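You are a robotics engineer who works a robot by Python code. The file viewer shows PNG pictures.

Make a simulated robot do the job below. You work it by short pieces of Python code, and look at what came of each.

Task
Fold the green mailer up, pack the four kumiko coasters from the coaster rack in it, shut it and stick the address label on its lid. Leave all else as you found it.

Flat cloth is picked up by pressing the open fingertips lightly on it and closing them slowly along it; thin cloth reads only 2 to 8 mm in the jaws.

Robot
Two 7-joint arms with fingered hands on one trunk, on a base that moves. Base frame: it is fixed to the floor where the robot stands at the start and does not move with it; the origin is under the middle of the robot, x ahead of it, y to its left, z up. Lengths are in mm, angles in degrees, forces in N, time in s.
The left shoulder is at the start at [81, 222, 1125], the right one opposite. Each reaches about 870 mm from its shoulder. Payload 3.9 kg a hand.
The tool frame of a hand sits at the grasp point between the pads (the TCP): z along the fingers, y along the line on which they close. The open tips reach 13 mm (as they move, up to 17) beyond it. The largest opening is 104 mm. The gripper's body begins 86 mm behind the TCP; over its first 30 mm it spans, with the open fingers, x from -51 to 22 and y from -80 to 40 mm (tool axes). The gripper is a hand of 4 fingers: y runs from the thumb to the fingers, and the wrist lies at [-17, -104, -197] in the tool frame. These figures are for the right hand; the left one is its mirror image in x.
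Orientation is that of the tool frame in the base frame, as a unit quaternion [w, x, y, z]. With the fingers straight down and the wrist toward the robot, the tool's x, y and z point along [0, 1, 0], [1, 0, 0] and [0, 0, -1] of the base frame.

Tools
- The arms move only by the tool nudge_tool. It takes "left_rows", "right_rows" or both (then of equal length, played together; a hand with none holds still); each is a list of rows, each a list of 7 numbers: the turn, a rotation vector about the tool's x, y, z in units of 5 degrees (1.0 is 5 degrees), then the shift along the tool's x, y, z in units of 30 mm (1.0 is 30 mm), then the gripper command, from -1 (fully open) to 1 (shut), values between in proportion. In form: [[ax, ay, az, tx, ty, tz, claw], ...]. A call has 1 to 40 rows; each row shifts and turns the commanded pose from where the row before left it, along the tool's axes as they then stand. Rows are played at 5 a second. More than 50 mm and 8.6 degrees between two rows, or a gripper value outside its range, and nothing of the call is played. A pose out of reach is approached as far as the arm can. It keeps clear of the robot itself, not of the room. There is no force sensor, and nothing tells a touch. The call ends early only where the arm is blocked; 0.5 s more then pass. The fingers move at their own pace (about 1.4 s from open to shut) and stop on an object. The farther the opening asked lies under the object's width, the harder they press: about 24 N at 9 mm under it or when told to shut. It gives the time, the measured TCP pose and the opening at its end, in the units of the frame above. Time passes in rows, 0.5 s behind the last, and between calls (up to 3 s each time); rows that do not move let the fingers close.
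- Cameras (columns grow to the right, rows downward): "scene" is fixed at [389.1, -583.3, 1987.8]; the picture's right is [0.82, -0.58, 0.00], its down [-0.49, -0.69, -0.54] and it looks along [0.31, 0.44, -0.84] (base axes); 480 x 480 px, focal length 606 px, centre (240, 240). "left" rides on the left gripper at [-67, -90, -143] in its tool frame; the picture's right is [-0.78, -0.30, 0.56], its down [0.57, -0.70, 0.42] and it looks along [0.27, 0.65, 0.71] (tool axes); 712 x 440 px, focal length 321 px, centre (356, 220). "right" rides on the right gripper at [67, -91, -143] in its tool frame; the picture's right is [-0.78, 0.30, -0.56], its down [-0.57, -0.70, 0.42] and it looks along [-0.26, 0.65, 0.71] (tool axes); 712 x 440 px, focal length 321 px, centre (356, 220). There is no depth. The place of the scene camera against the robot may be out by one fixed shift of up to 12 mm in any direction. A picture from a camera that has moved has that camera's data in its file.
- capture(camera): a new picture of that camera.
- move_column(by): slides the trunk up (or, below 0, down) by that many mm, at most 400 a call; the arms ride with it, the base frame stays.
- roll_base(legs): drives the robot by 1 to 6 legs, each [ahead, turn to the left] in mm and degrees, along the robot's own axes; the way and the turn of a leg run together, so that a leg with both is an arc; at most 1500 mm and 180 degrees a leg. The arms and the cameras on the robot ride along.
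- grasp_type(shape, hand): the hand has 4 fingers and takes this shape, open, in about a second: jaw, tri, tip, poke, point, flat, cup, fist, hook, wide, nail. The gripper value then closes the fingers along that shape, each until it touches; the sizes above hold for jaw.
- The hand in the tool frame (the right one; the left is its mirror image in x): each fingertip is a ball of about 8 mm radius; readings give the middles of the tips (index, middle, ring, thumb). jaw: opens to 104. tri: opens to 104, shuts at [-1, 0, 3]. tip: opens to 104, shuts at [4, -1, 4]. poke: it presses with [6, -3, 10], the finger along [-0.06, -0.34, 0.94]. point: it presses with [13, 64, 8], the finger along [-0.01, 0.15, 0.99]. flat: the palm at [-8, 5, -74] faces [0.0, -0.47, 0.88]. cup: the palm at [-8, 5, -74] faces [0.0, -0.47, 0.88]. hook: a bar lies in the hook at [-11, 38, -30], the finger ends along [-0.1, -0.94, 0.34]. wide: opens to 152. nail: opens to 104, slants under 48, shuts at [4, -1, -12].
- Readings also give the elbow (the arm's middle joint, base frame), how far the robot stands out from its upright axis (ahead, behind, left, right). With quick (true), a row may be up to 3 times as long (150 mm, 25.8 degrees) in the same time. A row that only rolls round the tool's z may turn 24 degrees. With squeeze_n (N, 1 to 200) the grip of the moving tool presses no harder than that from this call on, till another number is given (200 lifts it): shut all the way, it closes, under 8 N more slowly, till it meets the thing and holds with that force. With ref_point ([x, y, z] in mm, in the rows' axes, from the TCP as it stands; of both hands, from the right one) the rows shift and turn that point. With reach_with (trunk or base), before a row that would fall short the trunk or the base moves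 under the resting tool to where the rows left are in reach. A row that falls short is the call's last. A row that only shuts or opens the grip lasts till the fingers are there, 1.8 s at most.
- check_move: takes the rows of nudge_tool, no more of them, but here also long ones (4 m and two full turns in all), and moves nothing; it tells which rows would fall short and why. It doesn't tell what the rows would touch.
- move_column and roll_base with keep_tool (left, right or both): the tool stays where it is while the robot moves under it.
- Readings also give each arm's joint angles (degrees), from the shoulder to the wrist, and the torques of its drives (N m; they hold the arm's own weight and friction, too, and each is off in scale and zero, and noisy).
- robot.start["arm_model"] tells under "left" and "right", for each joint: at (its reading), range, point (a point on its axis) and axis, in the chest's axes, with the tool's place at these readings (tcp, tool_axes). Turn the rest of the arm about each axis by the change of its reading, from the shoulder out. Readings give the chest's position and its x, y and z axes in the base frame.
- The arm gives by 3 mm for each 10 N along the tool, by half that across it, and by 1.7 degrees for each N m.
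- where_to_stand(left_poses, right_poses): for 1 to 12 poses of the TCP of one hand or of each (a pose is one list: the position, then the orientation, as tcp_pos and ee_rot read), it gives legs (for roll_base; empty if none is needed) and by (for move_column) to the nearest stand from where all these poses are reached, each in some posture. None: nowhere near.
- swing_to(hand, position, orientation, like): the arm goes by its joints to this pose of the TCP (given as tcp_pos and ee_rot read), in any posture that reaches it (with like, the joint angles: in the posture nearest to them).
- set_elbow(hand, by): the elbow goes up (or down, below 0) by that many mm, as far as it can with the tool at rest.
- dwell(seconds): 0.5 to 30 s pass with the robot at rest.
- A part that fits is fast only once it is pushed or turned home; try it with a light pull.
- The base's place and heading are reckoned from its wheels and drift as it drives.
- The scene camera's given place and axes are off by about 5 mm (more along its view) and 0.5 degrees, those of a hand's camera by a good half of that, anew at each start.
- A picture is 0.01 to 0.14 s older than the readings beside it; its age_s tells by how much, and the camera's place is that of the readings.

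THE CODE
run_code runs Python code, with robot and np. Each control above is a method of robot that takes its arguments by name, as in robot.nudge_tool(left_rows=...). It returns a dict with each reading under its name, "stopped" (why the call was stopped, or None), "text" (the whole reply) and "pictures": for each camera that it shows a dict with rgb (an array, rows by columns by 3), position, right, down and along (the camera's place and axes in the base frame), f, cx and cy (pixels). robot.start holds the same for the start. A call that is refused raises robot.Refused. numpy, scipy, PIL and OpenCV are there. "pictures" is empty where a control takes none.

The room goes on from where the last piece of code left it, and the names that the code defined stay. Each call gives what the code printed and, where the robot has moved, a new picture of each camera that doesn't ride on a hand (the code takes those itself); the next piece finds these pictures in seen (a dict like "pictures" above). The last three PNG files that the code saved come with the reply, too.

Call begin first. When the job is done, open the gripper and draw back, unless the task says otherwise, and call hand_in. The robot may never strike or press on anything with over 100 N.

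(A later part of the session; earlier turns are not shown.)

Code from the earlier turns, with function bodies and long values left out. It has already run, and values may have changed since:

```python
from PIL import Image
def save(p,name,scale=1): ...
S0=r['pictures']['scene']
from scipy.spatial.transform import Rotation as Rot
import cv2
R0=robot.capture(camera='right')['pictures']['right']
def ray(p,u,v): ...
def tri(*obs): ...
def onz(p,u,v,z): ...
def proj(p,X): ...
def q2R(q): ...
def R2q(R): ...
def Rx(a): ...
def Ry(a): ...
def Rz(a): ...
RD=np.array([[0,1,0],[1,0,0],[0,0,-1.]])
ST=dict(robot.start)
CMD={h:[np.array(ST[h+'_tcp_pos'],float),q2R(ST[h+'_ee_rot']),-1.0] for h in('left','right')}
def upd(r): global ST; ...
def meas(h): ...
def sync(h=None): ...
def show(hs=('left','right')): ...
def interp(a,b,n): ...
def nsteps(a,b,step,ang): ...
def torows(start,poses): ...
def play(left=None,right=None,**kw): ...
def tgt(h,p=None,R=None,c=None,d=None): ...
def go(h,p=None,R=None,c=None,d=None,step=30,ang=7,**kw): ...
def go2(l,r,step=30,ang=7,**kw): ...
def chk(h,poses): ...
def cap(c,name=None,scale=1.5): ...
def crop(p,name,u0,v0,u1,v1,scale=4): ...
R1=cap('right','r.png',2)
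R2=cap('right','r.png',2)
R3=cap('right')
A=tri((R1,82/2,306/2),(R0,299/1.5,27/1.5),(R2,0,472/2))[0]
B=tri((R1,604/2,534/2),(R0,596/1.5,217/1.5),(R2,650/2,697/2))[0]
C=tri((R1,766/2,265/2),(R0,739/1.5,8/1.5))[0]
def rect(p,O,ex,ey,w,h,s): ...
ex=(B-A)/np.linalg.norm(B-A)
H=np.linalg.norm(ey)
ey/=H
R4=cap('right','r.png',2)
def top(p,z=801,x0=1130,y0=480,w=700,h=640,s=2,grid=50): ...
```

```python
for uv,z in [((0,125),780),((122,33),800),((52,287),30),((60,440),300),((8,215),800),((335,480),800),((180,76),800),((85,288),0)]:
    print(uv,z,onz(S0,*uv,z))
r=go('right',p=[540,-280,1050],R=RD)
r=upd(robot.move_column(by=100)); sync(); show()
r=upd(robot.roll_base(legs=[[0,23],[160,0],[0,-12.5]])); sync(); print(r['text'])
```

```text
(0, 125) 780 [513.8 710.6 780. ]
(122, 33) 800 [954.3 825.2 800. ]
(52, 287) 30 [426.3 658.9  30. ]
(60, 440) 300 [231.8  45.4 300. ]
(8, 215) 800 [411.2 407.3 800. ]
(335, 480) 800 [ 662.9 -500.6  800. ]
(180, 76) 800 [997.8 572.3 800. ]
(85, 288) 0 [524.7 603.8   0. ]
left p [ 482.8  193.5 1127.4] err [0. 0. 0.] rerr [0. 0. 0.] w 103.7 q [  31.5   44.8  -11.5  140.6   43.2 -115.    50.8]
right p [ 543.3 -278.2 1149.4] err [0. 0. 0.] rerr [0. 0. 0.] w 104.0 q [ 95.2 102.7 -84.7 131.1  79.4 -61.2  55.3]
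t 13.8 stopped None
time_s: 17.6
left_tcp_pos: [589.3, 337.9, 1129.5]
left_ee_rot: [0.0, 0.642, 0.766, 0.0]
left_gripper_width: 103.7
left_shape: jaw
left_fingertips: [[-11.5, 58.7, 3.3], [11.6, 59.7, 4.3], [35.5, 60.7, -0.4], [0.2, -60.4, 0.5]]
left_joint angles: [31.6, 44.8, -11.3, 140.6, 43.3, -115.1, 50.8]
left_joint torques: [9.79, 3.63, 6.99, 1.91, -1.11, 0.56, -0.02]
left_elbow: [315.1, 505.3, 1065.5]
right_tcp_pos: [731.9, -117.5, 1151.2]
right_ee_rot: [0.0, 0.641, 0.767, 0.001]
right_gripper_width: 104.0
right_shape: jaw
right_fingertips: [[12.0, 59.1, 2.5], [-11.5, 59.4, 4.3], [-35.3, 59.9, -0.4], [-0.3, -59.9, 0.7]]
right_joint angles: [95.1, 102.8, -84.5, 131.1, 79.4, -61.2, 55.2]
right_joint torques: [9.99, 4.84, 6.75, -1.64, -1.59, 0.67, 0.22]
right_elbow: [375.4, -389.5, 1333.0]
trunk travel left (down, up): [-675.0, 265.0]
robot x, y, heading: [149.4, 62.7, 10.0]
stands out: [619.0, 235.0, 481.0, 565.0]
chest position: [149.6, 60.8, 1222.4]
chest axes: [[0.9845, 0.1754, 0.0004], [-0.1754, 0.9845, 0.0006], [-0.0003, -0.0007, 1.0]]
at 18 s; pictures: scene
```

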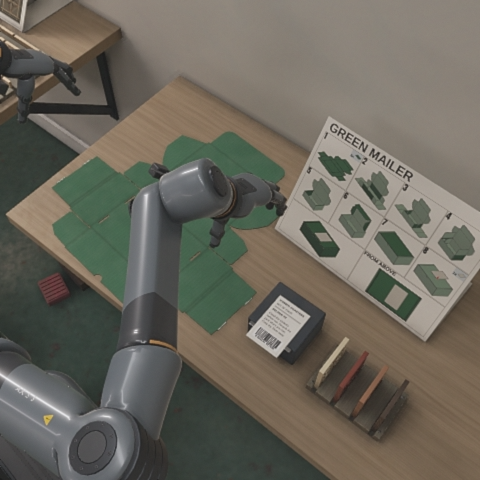

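```python
WO=np.array([668.,158.,800.]);WR=Rz(10.5)
def meas(h): return WR.T@(np.array(ST[h+'_tcp_pos'],float)-WO),WR.T@q2R(ST[h+'_ee_rot'])
def toW(p):
    q=dict(p);q['position']=WR.T@(np.array(p['position'])-WO)
    for k in('right','down','along'): q[k]=WR.T@np.array(p[k])
    return q
def cap(c,name=None,scale=1.5):
    p=toW(robot.capture(camera=c)['pictures'][c])
    if name: save(p,name,scale)
    return p
def swing(h,p,R,like=None):
    kw={} if like is None else {'like':[float(x) for x in like]}
    r=upd(robot.swing_to(hand=h,position=[float(x) for x in WO+WR@np.array(p,float)],orientation=R2q(WR@R),**kw))
    sync(h)
    if r['stopped']: print('STOPPED',r['stopped'])
    return r
def shape(h,s):
    r=upd(robot.grasp_type(shape=s,hand=h));CMD[h][2]=-1.0;return r
def tips(h):
    p,R=meas(h);return np.array(ST[h+'_fingertips'])@R.T+p
AM=robot.start['arm_model']
def chestW():
    return WR.T@(np.array(ST['chest position'])-WO),WR.T@np.array(ST['chest axes']).T
print(chestW())
def fk(h,q,full=False):
    m=AM[h];R=np.eye(3);t=np.zeros(3);pts=[];axs=[]
    for i in range(7):
        a=np.array(m['axis'][i]);a=a/np.linalg.norm(a);c=np.array(m['point'][i])
        pts.append(R@c+t);axs.append(R@a)
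        Ri=Rot.from_rotvec(a*np.radians(q[i]-m['at'][i])).as_matrix()
        t=t+R@(c-Ri@c);R=R@Ri
    p=R@np.array(m['tcp'])+t;Q=R@np.array(m['tool_axes']).T
    if full: return p,Q,np.array(pts),np.array(axs)
    return p,Q
sync()
cp,cR=chestW()
for h in('left','right'):
    p,Q=fk(h,ST[h+'_joint angles']);print(cp+cR@p,meas(h)[0]);print(np.round(cR@Q,3)*10,meas(h)[1]*10)
r=upd(robot.set_elbow(hand='right',by=-200));show()
```

```text
(array([-527.4,   -1.1,  422.4]), array([[ 1.,  0., -0.],
       [-0.,  1., -0.],
       [ 0.,  0.,  1.]]))
[-44.4 190.3 330.3] [-44.6 191.2 329.5]
[[  0.1  10.    0. ]
 [ 10.   -0.1   0. ]
 [  0.    0.  -10. ]] [[  0.1  10.    0. ]
 [ 10.   -0.1   0. ]
 [  0.    0.  -10. ]]
[  12.8 -283.7  351.4] [  12.6 -282.5  351.2]
[[  0.1  10.    0. ]
 [ 10.   -0.1   0. ]
 [  0.    0.  -10. ]] [[  0.  10.   0.]
 [ 10.  -0.   0.]
 [  0.   0. -10.]]
left p [-44.2 191.4 329.1] err [ 0.4  0.1 -0.4] rerr [0. 0. 0.] w 103.7 q [  31.3   44.9  -11.5  140.7   43.2 -114.8   50.8]
right p [  12.5 -282.6  350.9] err [-0.1 -0.1 -0.3] rerr [ 0.   0.  -0.1] w 104.0 q [ 31.4  61.8  -5.2 126.8  57.4 -99.   42.7]
t 20.2 stopped None
at 20 s; pictures: scene
```

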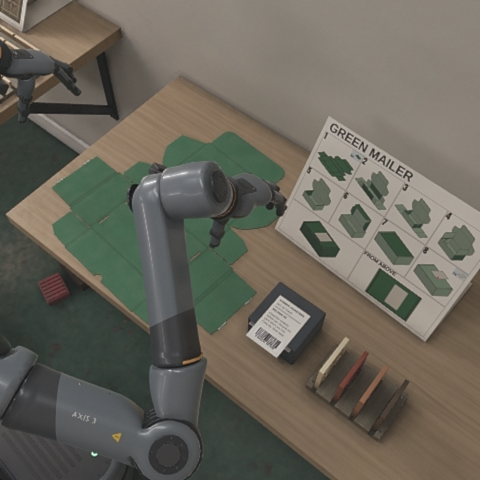

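```python
go2(tgt('left',[20,190,200],Rz(-50)@Ry(-20)@RD),tgt('right',[40,-60,200],RD))
show()
r=shape('right','nail');print(r['right_fingertips'],r['right_gripper_width'])
def cw(w,mx=104): return float(np.clip(1-2*w/mx,-1,1))
go('right',c=cw(45));print(ST['right_fingertips'],ST['right_gripper_width'])
a=cap('left','l.png',2);b=cap('right','r.png',2)
```

```text
left p [ 20.5 189.6 196.9] err [ 0.5 -0.4 -3.1] rerr [ 0.  0. -0.] w 103.7 q [  7.6  43.4  -2.8 123.7  69.7 -64.1 -18.9]
right p [ 37.7 -58.4 196.3] err [-2.3  1.6 -3.7] rerr [-0.3  0.2  0.1] w 104.0 q [ 43.7  37.5 -48.  117.2  26.5 -93.7  65. ]
t 22.6 stopped None
[[12.5, 58.3, 2.9], [-9.6, -2.7, -40.2], [-29.4, -6.5, -50.5], [-0.3, -59.9, 0.7]] 98.2
[[9.8, 28.3, -11.0], [-10.2, -3.2, -45.5], [-30.3, -7.2, -54.4], [0.1, -32.2, -11.5]] 47.0
at 25 s; pictures: scene, l.png, r.png
```

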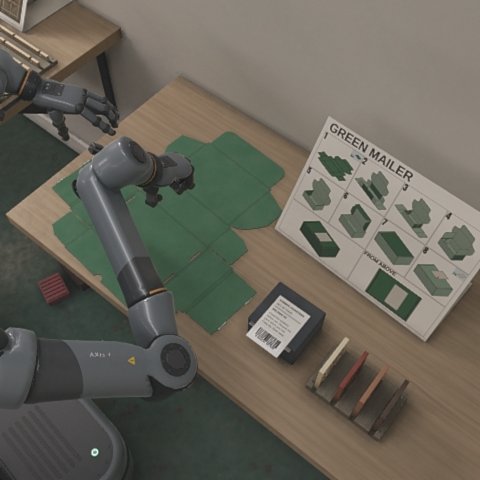

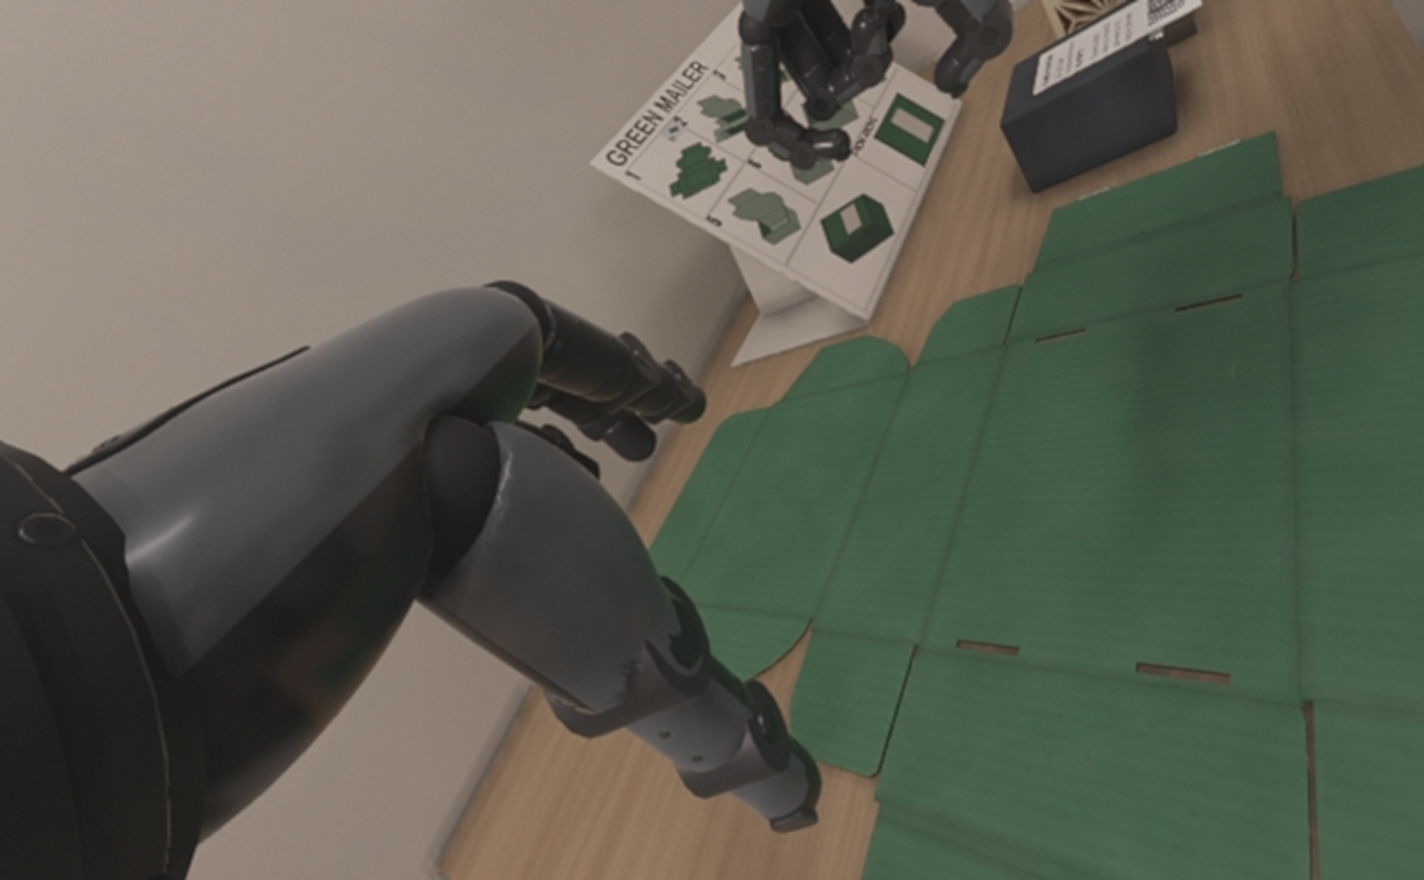

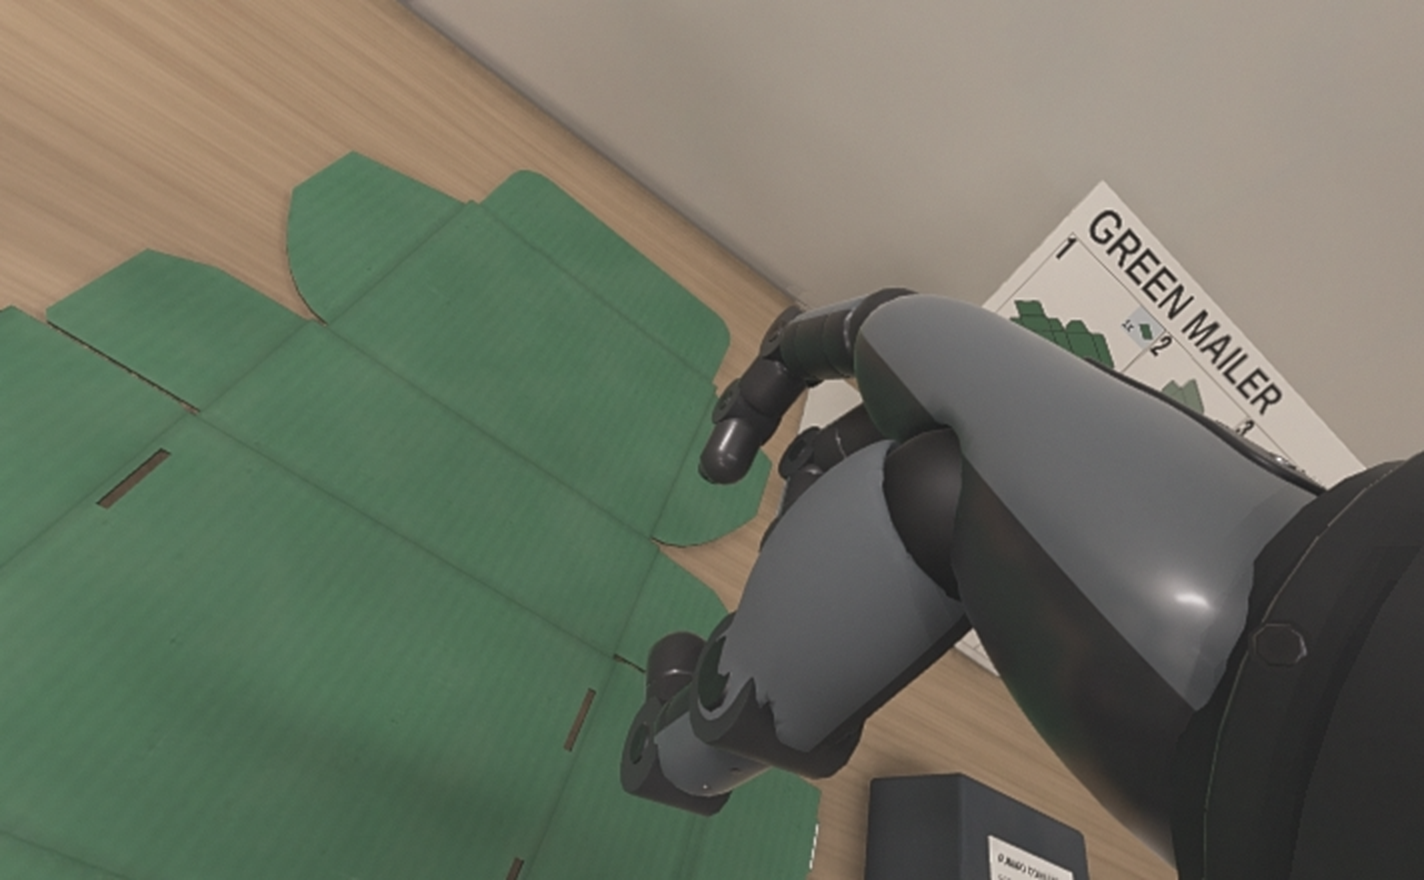

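```python
go('left',p=[90,130,200],R=Rz(-45)@Ry(-40)@RD)
upd(robot.dwell(seconds=0.5))
a=cap('left')
o,d=ray(a,520,190);print(o,d,o+d*210)
print(proj(a,meas('right')[0]))
show()
save(a,'l.png',2)
```

```text
[-70.6 197.7 251.2] [ 0.5 -0.8 -0.3] [ 42.8  35.4 181.1]
[566.5  93.7]
left p [ 90.2 131.1 198.9] err [ 0.2  1.1 -1.1] rerr [0.2 0.1 0. ] w 103.7 q [ 10.1  30.3  -8.2 115.   64.4 -44.1 -26.4]
right p [ 37.2 -60.5 198.4] err [-2.8 -0.5 -1.6] rerr [-0.2  0.1  0.1] w 44.9 q [ 43.6  37.5 -47.9 117.4  26.4 -93.6  65. ]
t 27.1 stopped None
at 27 s; pictures: scene, l.png
```

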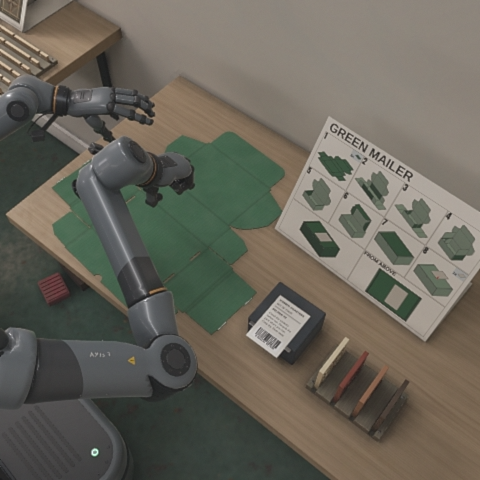

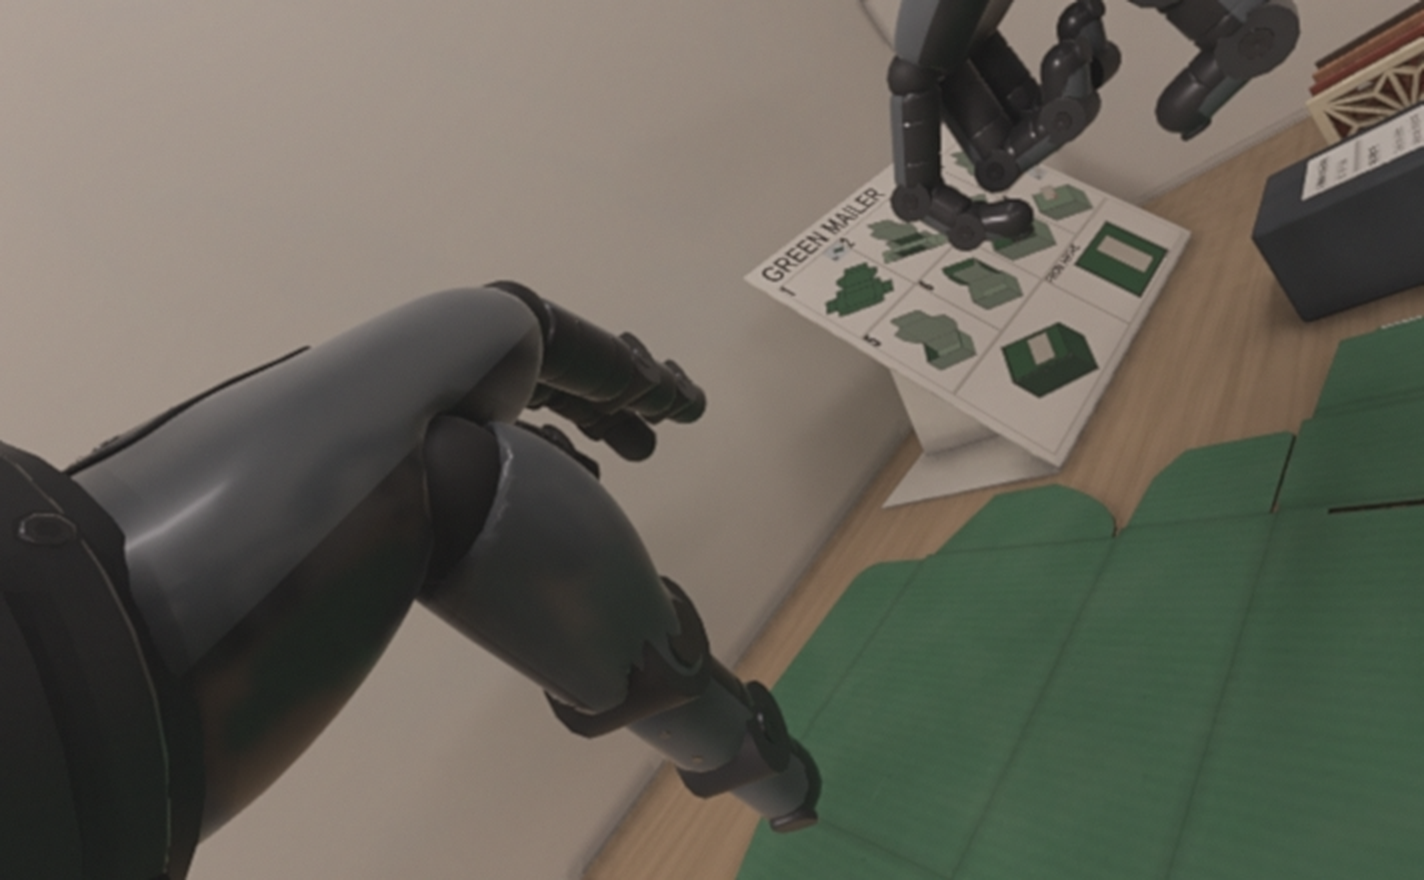

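```python
sync()
go('left',p=[120,130,200])
go('right',p=[30,50,180],c=cw(30))
upd(robot.dwell(seconds=1))
show();print(ST['right_fingertips'])
a=cap('left','l.png',2)
X=meas('right')[0]
im=rect(a,X+np.array([70,5,70]),[-1,0,0],[0,0,-1],140,90,9).copy()
for t in tips('right')[[0,3]]:
    cv2.circle(im,(int((X[0]+70-t[0])*9),int((X[2]+70-t[2])*9)),72,(255,255,0),1)
cv2.line(im,(0,630),(1260,630),(255,0,0),1)
im=np.clip((im/255.)**0.55*255,0,255).astype(np.uint8)
Image.fromarray(im).save('n.png')
```

```text
left p [121.6 129.9 201.5] err [ 1.6 -0.1  1.5] rerr [-0.   0.1 -0. ] w 103.7 q [ 15.8  30.   -9.1 108.5  66.  -43.9 -27.8]
right p [ 30.8  51.3 176.2] err [ 0.8  1.3 -3.8] rerr [0. 0. 0.] w 30.3 q [ 51.4  21.9 -57.9 105.2  21.  -95.6  72.9]
t 30.1 stopped None
[[8.9, 22.4, -11.8], [-11.1, -3.9, -46.2], [-31.1, -6.0, -53.9], [-0.1, -25.2, -14.0]]
at 30 s; pictures: scene, l.png, n.png
```

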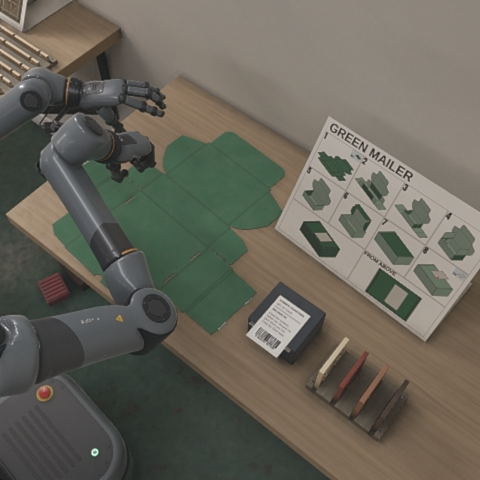

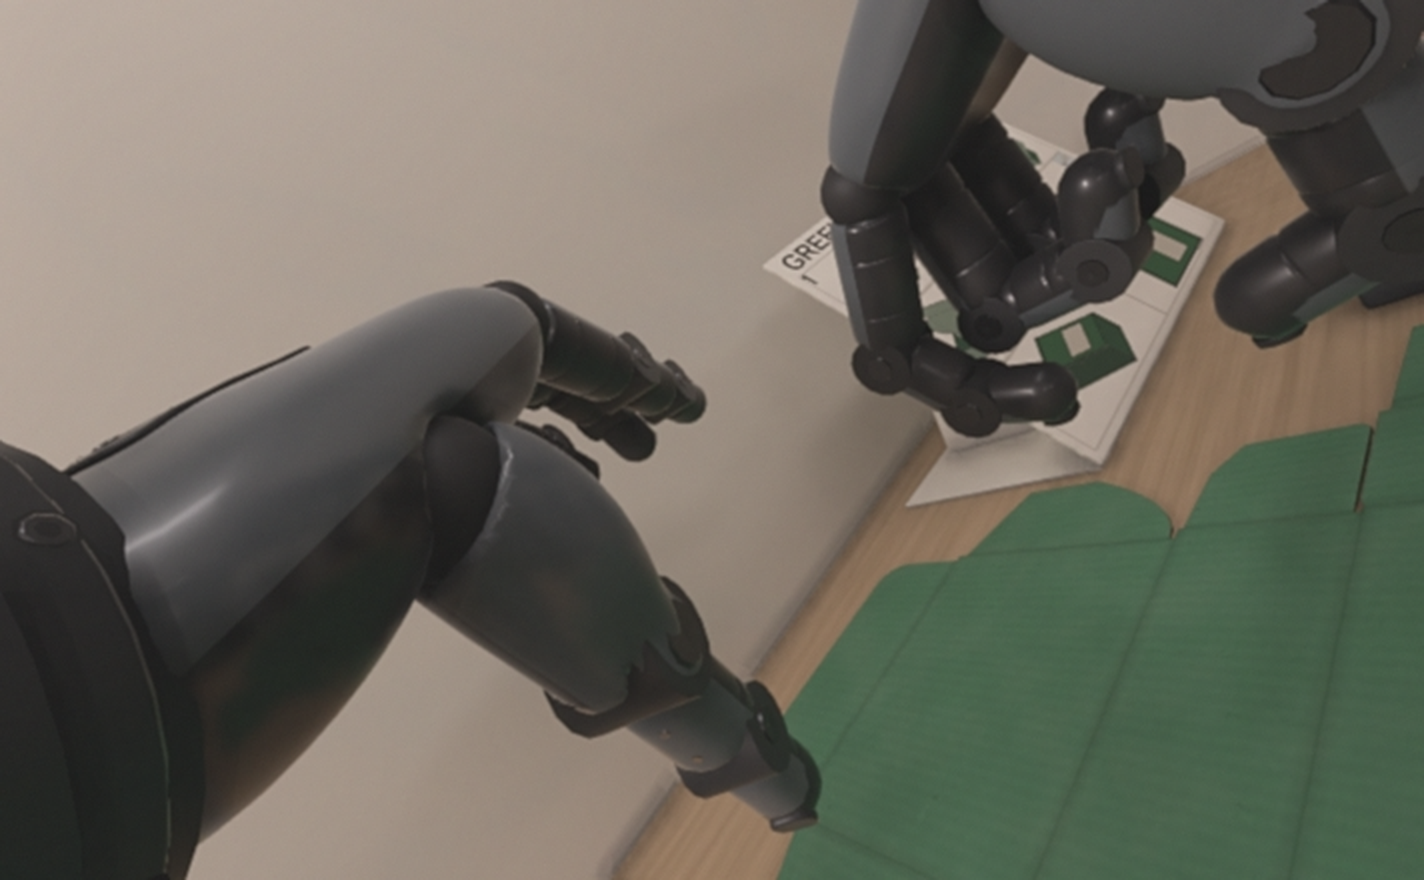

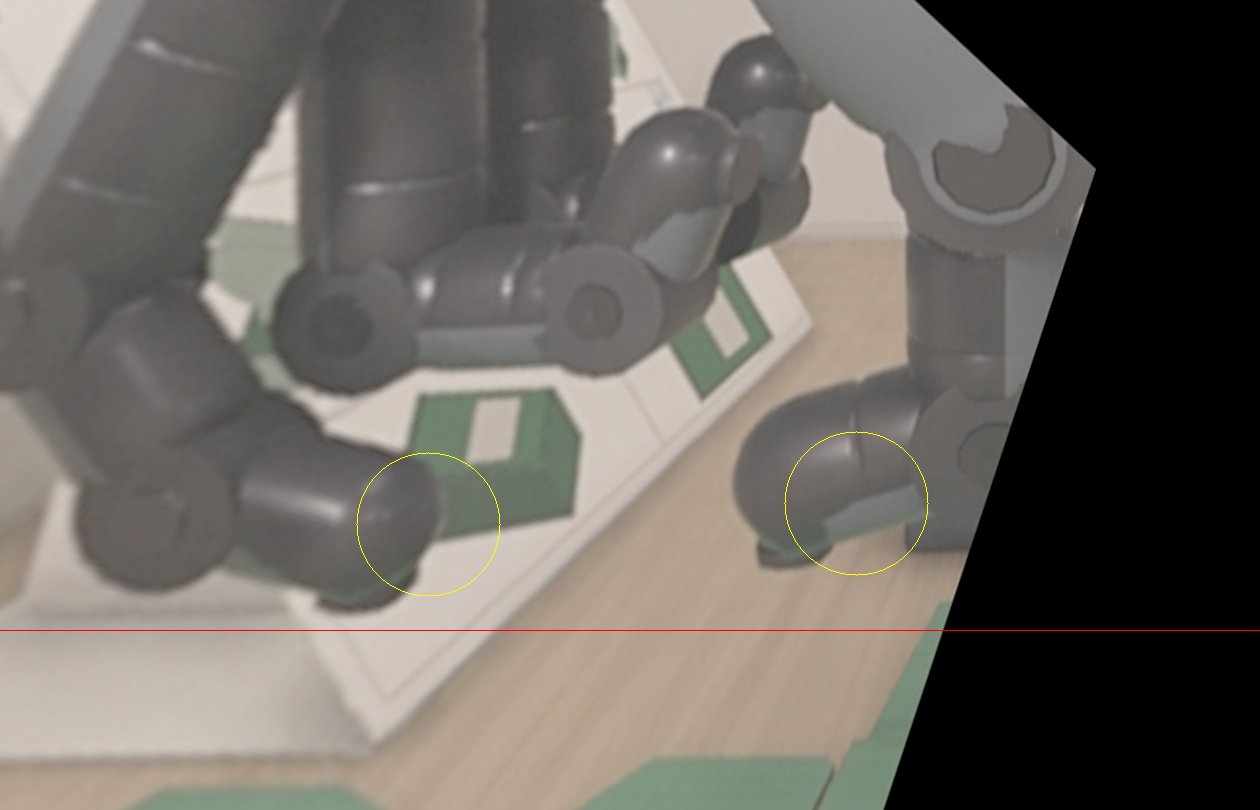

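```python
print(ST['chest position'])
for i in range(3):
    go('right');print(meas('right')[0]-CMD['right'][0],meas('left')[0]-CMD['left'][0],ST['chest position'])
for d in ([0,-100,0],[0,-100,0],[0,0,30],[0,0,-30],[-40,0,0],[40,0,0],[0,100,0],[0,-100,0]):
    go('right',d=d);print(d,meas('right')[0]-CMD['right'][0],meas('left')[0]-CMD['left'][0],ST['chest position'])
    go('right');print('   ',meas('right')[0]-CMD['right'][0])
```

```text
[150.1, 64.1, 1221.8]
[ 0.7  1.1 -3.8] [ 2.  -0.3  2.3] [149.0, 63.8, 1222.4]
[ 0.7  1.2 -3.8] [ 2.  -0.2  2.3] [149.0, 64.0, 1222.4]
[ 0.7  1.2 -3.7] [ 2.  -0.3  2.3] [149.0, 63.9, 1222.4]
[0, -100, 0] [ 0.6  2.4 -0.7] [2.1 0.  2.2] [149.1, 63.5, 1222.0]
    [ 0.5  1.9 -0.6]
[0, -100, 0] [4.1 2.2 0.5] [2.1 0.2 2.1] [148.7, 64.5, 1221.4]
    [4.1 1.8 0.4]
[0, 0, 30] [3.7 1.4 1.3] [1.8 0.1 2.3] [149.6, 63.4, 1221.9]
    [3.8 1.  1.4]
[0, 0, -30] [2.4 2.3 3.1] [ 2.  -0.5  2.3] [149.9, 63.0, 1221.9]
    [2.3 2.6 3.1]
[-40, 0, 0] [1.5 2.4 3.8] [ 1.9 -0.2  2.4] [149.7, 63.2, 1221.5]
    [1.6 2.4 3.8]
[40, 0, 0] [1.8 2.4 1.8] [ 2.  -0.2  2.2] [149.9, 63.2, 1221.5]
    [1.7 2.2 1.8]
[0, 100, 0] [-1.   2.4  1.3] [1.9 0.3 2.2] [150.7, 62.3, 1221.6]
    [-0.8  0.8  1.2]
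[0, -100, 0] [3.6 0.6 1.2] [ 1.9 -0.1  2.4] [149.5, 63.2, 1221.6]
    [3.7 0.2 1.1]
at 42 s; pictures: scene
```

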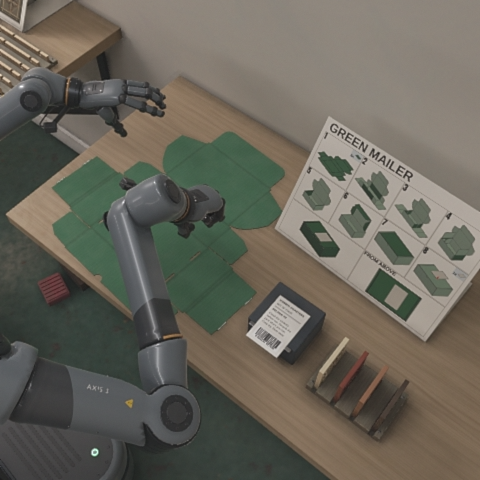

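```python
VIEWS=[]
def view(h):
    p=cap(h);p['tool']=meas(h);p['cam']=h;VIEWS.append(p);return p
go('right',p=[0,-300,250],R=RD,c=-1)
for P,R in [([-60,120,200],RD),([-40,100,150],Rz(-30)@Ry(10)@RD),([-20,230,180],Rz(-60)@RD),([-80,230,230],Rz(-20)@Ry(5)@RD)]:
    go('left',p=P,R=R);upd(robot.dwell(seconds=0.5));view('left')
go('left',p=[-20,330,260],R=Ry(-10)@RD)
for P,R in [([-60,-120,200],RD),([-40,-100,150],Rz(30)@Ry(10)@RD),([-20,-230,180],Rz(60)@RD),([-80,-230,230],Rz(20)@Ry(5)@RD)]:
    go('right',p=P,R=R);upd(robot.dwell(seconds=0.5));view('right')
go('right',p=[-80,-380,260],R=Ry(-10)@RD)
show()
SC=cap('scene')
def topW(p,z=2,x0=400,y0=320,w=640,h=600,s=2,grid=50): return top(p,z,x0,y0,w,h,s,grid)
ims=[topW(p,s=1) for p in VIEWS]
Image.fromarray(np.vstack([np.hstack(ims[:2]),np.hstack(ims[2:4])])).save('t1.png')
Image.fromarray(np.vstack([np.hstack(ims[4:6]),np.hstack(ims[6:8])])).save('t2.png')
Image.fromarray(topW(SC)).save('t3.png')
```

```text
left p [-17.6 332.4 258.4] err [ 2.4  2.4 -1.6] rerr [-0.1  0.1  0.2] w 103.7 q [  4.6  34.6   9.6 136.4  30.5 -92.1  19.9]
right p [ -77.8 -382.1  258.7] err [ 2.2 -2.1 -1.3] rerr [ 0.3  0.1 -0.1] w 99.5 q [ -2.7  28.9  23.6 142.1  37.6 -95.5   9.1]
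t 65.1 stopped None
at 65 s; pictures: scene, t1.png, t2.png, t3.png
```

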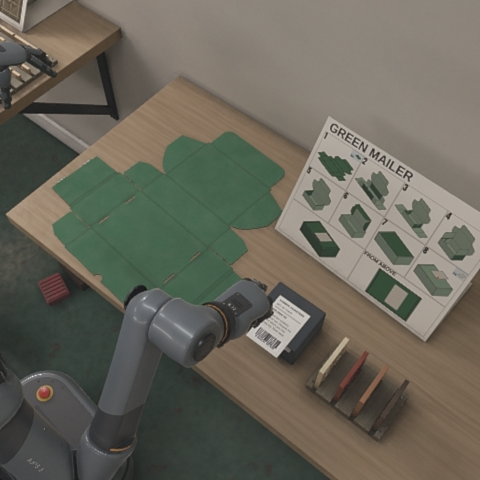

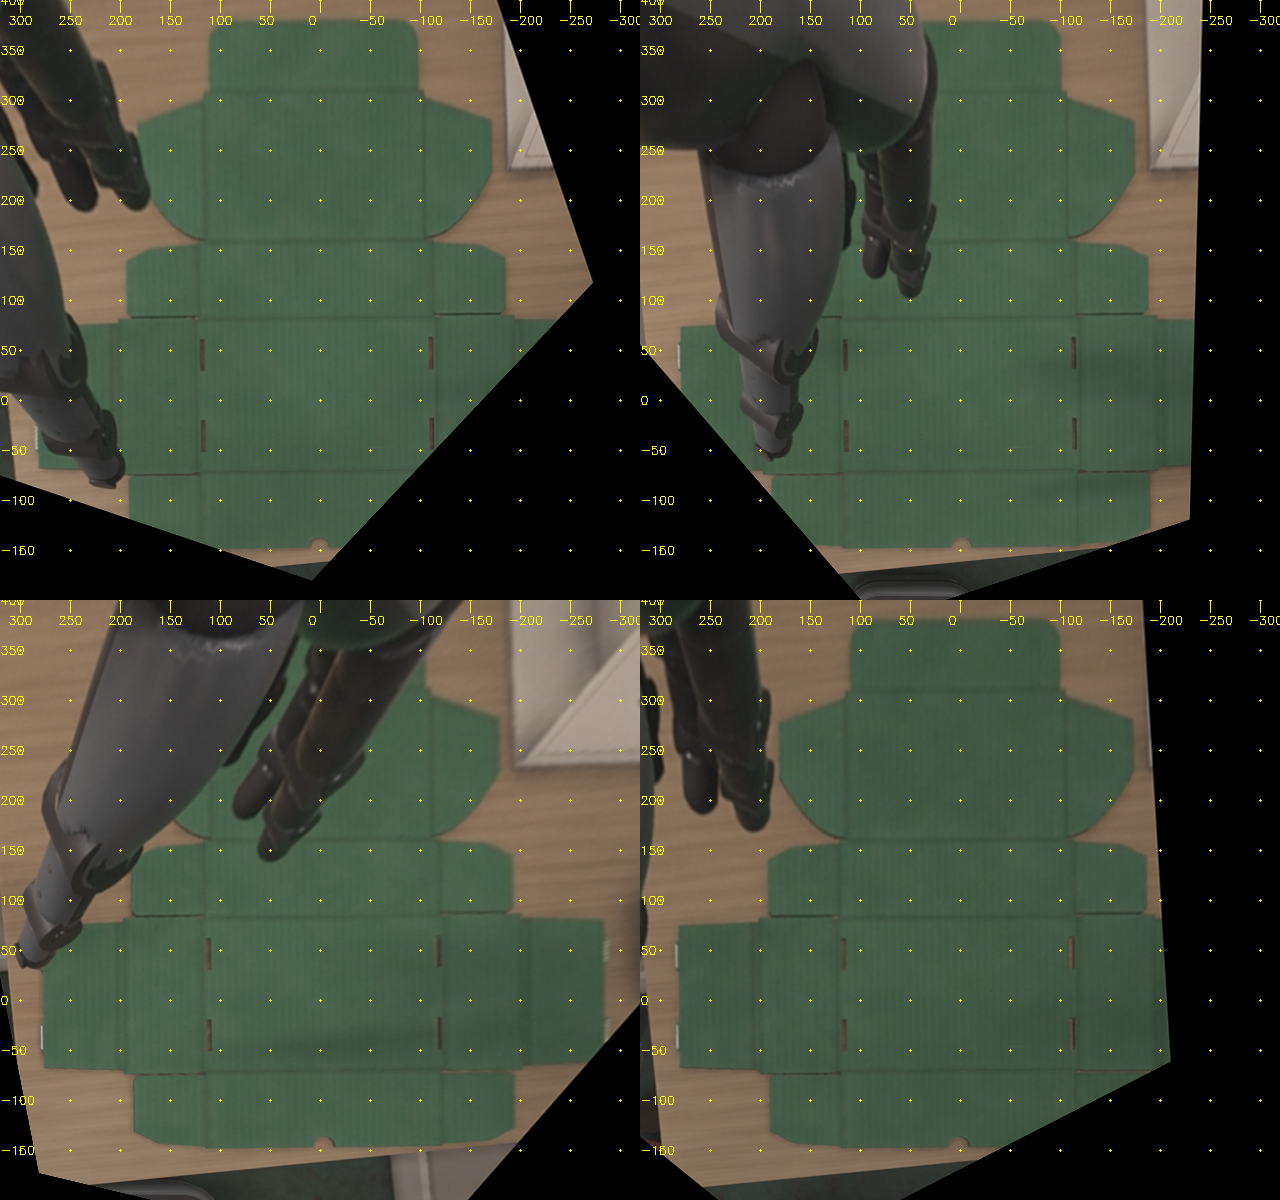

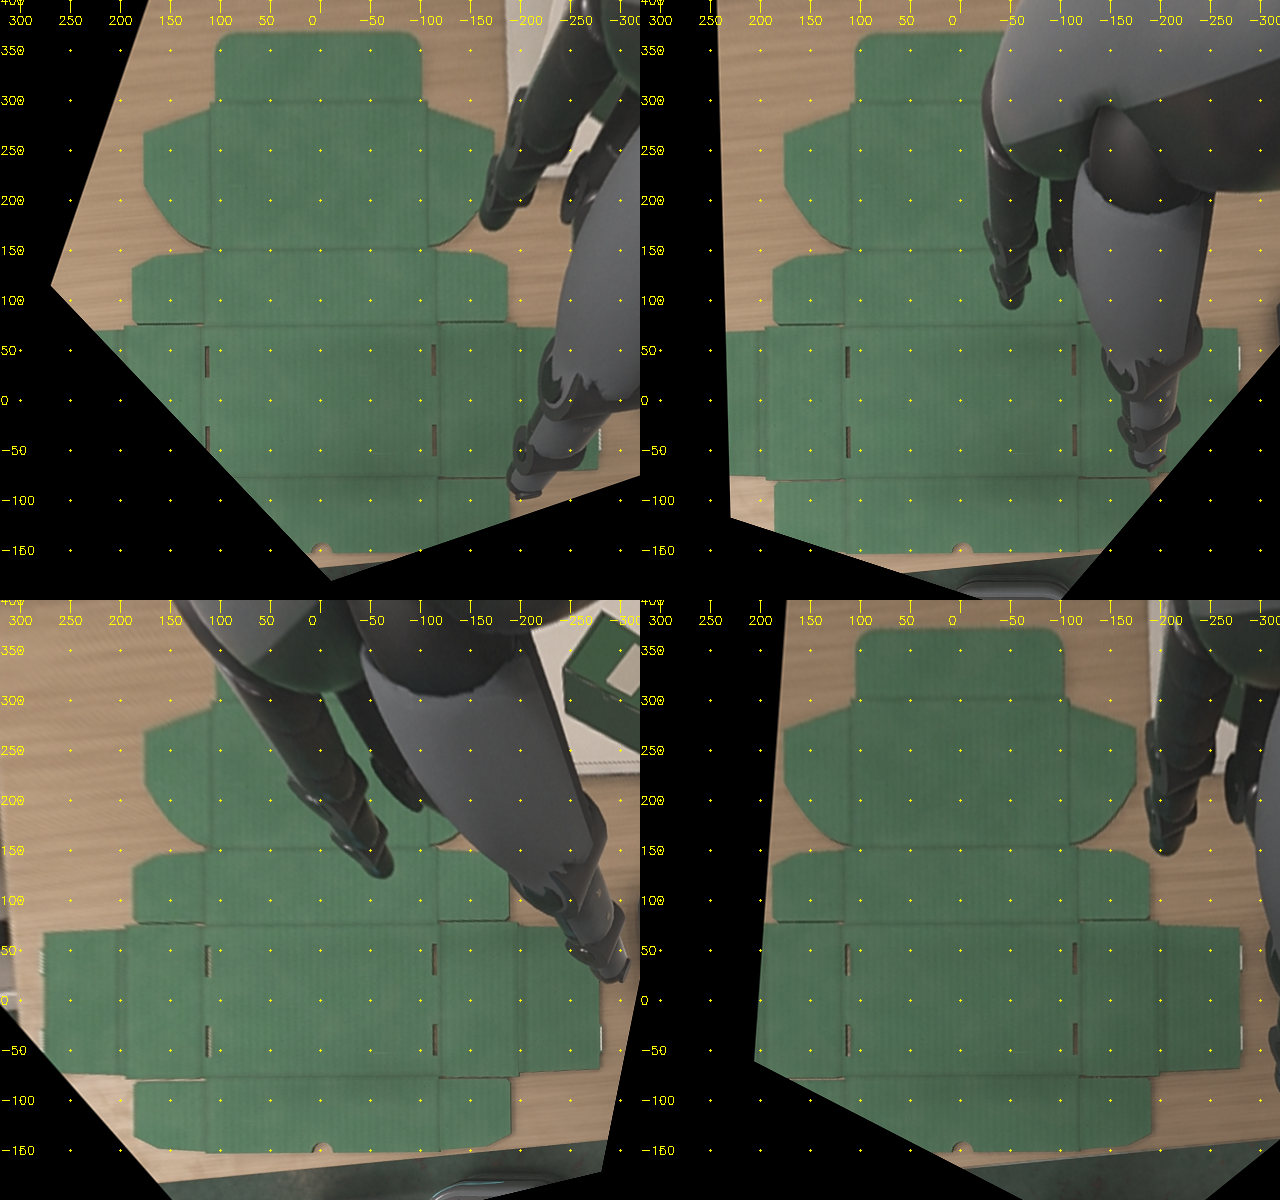

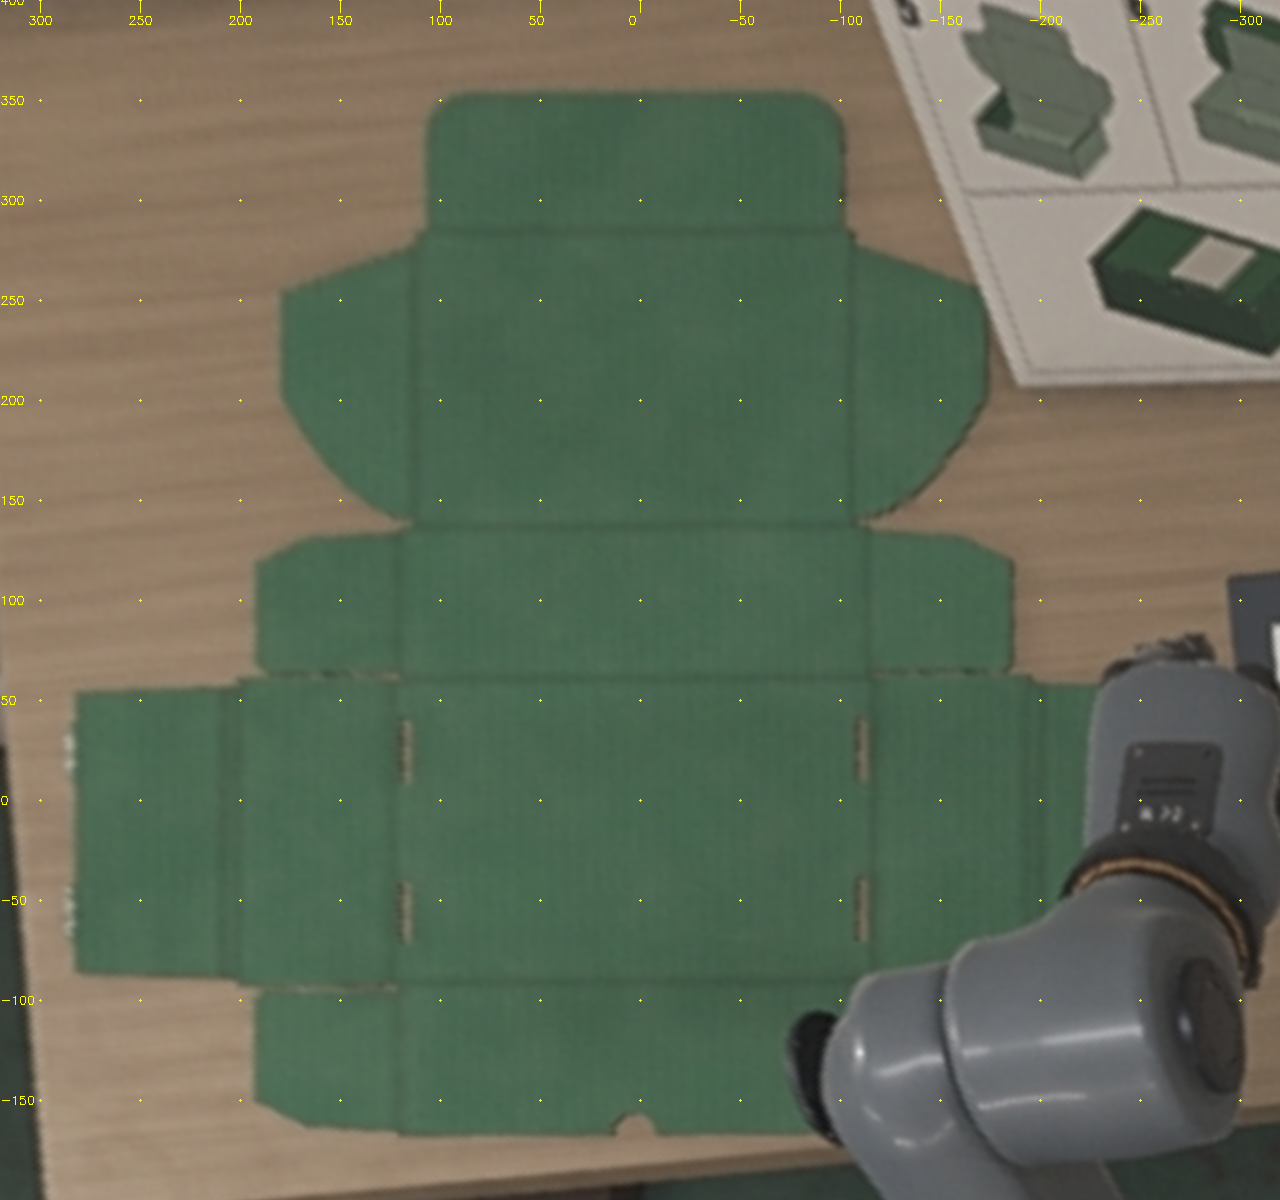

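```python
from scipy.optimize import least_squares
LM=[(40,113),(-42,113),(40,-114),(-40,-114),(76,118),(76,-118),(-78,118),(-78,-118),(-148,-2),(152,112),(152,-112),(298,108),(300,-106),(268,176),(271,-175),(360,98),(362,-96),(135,186),(137,-186),(76,190),(77,-192),(-78,190),(-78,-194),(-132,186),(-132,-190),(68,275),(72,-278),(-72,275),(-68,-278)]
def patch(p,x,y,r,s=2):
    im=rect(p,[x+r,y+r,2],[0,-1,0],[-1,0,0],2*r,2*r,s).astype(np.float32)
    return im
def feat(im):
    g=(im[...,1]-im[...,0])/(im.sum(-1)+10)*3+0.0*im[...,1]
    return cv2.GaussianBlur(g.astype(np.float32),(0,0),1.2)
def clean(im):
    g=im[...,1];r=im[...,0];b=im[...,2]
    ok=((g>r*1.15)&(g>55))|((r>b*1.12)&(r>75))|(g>110)
    return ok.mean()
ALL=VIEWS+[dict(SC,cam='scene')]
OBS=[]
for j,(x,y) in enumerate(LM):
    c=[(clean(patch(ALL[i],x,y,22))-1e-5*np.linalg.norm(ALL[i]['position']-[x,y,0]),i) for i in range(4,8)]
    sc,i0=max(c)
    if sc<0.88: print('skip',j,sc);continue
    T=feat(patch(ALL[i0],x,y,18))
    for i,p in enumerate(ALL):
        off={'left':(7,1),'right':(0,0),'scene':(-14,3)}[p['cam']]
        if clean(patch(p,x+off[0],y+off[1],22))<0.88: continue
        I=feat(patch(p,x+off[0],y+off[1],28))
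        m=cv2.matchTemplate(I,T,cv2.TM_CCOEFF_NORMED);v,u=np.unravel_index(m.argmax(),m.shape)
        if m.max()<0.8 or min(u,v)<1 or max(u,v)>38: continue
        du=(m[v,u-1]-m[v,u+1])/(2*(m[v,u-1]-2*m[v,u]+m[v,u+1]));dv=(m[v-1,u]-m[v+1,u])/(2*(m[v-1,u]-2*m[v,u]+m[v+1,u]))
        X=[x+off[0]+10-(v+dv)/2,y+off[1]+10-(u+du)/2,2]
        OBS.append((i,j,proj(p,X)))
print(len(OBS),[sum(o[0]==i for o in OBS) for i in range(9)])
def corr(p,c):
    B=np.array([p['right'],p['down'],p['along']]).T;q=dict(p)
    q['position']=p['position']+B@c[:3];B2=B@Rot.from_rotvec(np.radians(c[3:6])).as_matrix()
    q['right'],q['down'],q['along']=B2.T;return q
def unpack(v): return {'left':v[:6],'right':v[6:12],'scene':v[12:18]},v[18],v[19:19+2*len(LM)].reshape(-1,2),v[19+2*len(LM):].reshape(-1,6)
def res(v):
    C,z,P,E=unpack(v);cs=[corr(p,C[p['cam']]+(E[i] if i<8 else 0)) for i,p in enumerate(ALL)]
    r=[(proj(cs[i],[*P[j],z])-uv)/0.4 for i,j,uv in OBS]
    sg=np.array([3,3,3,.3,.3,.3])
    return np.concatenate(r+[C['left']/sg,C['right']/sg,C['scene']/np.array([15,15,15,.7,.7,.7]),(P-np.array(LM)).ravel()/50,(E/np.array([.6,.6,.6,.1,.1,.1])).ravel()])
v0=np.concatenate([np.zeros(18),[2],np.array(LM,float).ravel(),np.zeros(48)])
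sol=least_squares(res,v0,loss='soft_l1');CAL,z,P,E=unpack(sol.x)
print({k:np.round(v,2).tolist() for k,v in CAL.items()},z,np.sqrt(np.mean(sol.fun[:2*len(OBS)]**2))*.4)
print(np.round(P-np.array(LM),1).T);print(E)
```

```text
skip 14 0.8173619753484671
skip 27 0.20499373059356832
171 [18, 15, 20, 20, 18, 16, 22, 21, 21]
{'left': [3.66, 1.83, -2.49, -0.01, 0.15, 0.07], 'right': [0.22, -0.4, -0.91, 0.05, 0.05, -0.02], 'scene': [1.7, -2.45, -3.01, 0.25, 0.5, -0.44]} 0.4595332743094685 0.1541314242921016
[[ 1.7  0.8  2.2  1.6  2.8  1.6  0.4  0.6  0.1  2.5  3.7  5.5  5.   5.3  0.   5.5  6.1  3.6  3.1  2.9  2.7  1.2  0.7 -0.  -0.   1.5  2.1  0.   0.7]
 [ 3.   2.8 -0.4 -0.4  2.4  1.2  2.6  1.1  1.3  3.7 -0.1  2.2 -0.2  2.8  0.   1.9  0.   3.  -1.1  3.2 -1.1  3.1  0.2  2.8  0.3  3.9 -1.7  0.  -0.4]]
[[-0.2  0.1 -0.4 -0.   0.   0. ]
 [-0.   0.2  0.2  0.  -0.1  0. ]
 [ 0.2  0.1  0.2  0.   0.   0. ]
 [ 0.1 -0.3 -0.1 -0.   0.  -0.1]
 [ 0.  -0.1  0.   0.1  0.   0. ]
 [ 0.2 -0.2 -0.1 -0.   0.   0.1]
 [ 0.1  0.3  0.1 -0.   0.  -0. ]
 [-0.4  0.1 -0.  -0.  -0.1 -0.1]]
at 65 s; pictures: none, as the robot has not moved
```

```python
def cap(c,name=None,scale=1.5):
    p=corr(toW(robot.capture(camera=c)['pictures'][c]),CAL[c])
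    if name: save(p,name,scale)
    return p
CV=[corr(p,CAL[p['cam']]) for p in ALL]
def topW(p,z=0.5,x0=400,y0=320,w=640,h=600,s=2,grid=50): return top(p,z,x0,y0,w,h,s,grid)
Image.fromarray(topW(CV[7],x0=400,y0=40,w=340,h=580,s=3,grid=20)).save('t1.png')
Image.fromarray(topW(CV[3],x0=400,y0=320,w=340,h=580,s=3,grid=20)).save('t2.png')
# crease profiles
from scipy.signal import find_peaks
def prof(p,axis,a0,a1,b0,b1):
    if axis=='y': im=rect(p,[b1,a0,.5],[0,1,0],[-1,0,0],a1-a0,b1-b0,5)
    else: im=rect(p,[a0,b1,.5],[1,0,0],[0,-1,0],a1-a0,b1-b0,5)
    g=im[...,1].astype(float).mean(0);pk,_=find_peaks(-g,prominence=2.5)
    f=(im[...,1].astype(float)-im[...,0]).mean(0);e=np.where(np.diff((f>5).astype(int))!=0)[0]
    print(axis,b0,b1,'creases',a0+pk/5,'edges',a0+e/5)
prof(CV[7],'y',-300,190,-12,12);prof(CV[3],'y',-190,300,-12,12);prof(CV[7],'y',-190,190,95,125);prof(CV[7],'y',-185,190,230,260);prof(CV[7],'y',-190,190,-120,-100);prof(CV[7],'y',-150,150,315,340)
prof(CV[7],'x',-170,390,-80,-40);prof(CV[7],'x',-170,390,40,80);prof(CV[7],'x',-100,100,-270,-260);prof(CV[7],'x',-100,100,-215,-208)
```

```text
y -12 12 creases [-279.4 -237.2 -204.2 -197.4 -186.6 -179.8 -171.6 -120.2  -96.   -73.4  -57.8  -50.   -42.6  -27.2  -12.    -3.8    4.    11.6   18.8   26.4   34.4   57.2
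   64.8   73.    80.4   95.8  111.4  121.6  135.   142.8  150.8  181.2] edges [-279.6]
y -12 12 creases [-119.6   57.2   64.8   72.8   80.6  110.4  121.6  134.8  142.8  150.8  173.8  181.2  198.6  205.8  223.   245.8] edges [279.6]
y 95 125 creases [-178.  -162.2 -147.4 -139.8 -116.2  -95.   -87.4  -48.8  -41.2  -33.4  -26.   -17.8  -10.2   -2.8    5.    12.2   20.4   90.   119.2] edges [-189.]
y 230 260 creases [-174.8 -145.2 -107.   -85.   -61.   -54.   -31.4  -15.4   -8.2   -0.4    7.2   15.    76.6  112.4  138.8  177.6  184.2] edges [-175.2  179.6]
y -120 -100 creases [-176.  -117.8  -86.6  -48.6  -25.   -17.4  -10.    13.6   67.    74.4] edges [125.]
y 315 340 creases [-102.2  -57.8  -26.4   42.2  105.4  112.4] edges [-102.2  107.4]
x -80 -40 creases [-150.8  -74.2  -49.    50.    79.2  156.4  306.   374. ] edges [-163.4 -151.   376.4]
x 40 80 creases [-74.8  46.4  78.4 155.4 234.6 235.2 305.2 373.2 383.2] edges [-143.6  375.6]
x -270 -260 creases [-81.4 -70.6 -67.6 -57.4   2.   49.8  80.   94.4] edges [-67.6  75. ]
x -215 -208 creases [-84.4 -80.  -73.  -70.2 -60.2  53.4  75.6  80.4  88.6] edges [-70.   76.6]
at 65 s; pictures: t1.png, t2.png
```

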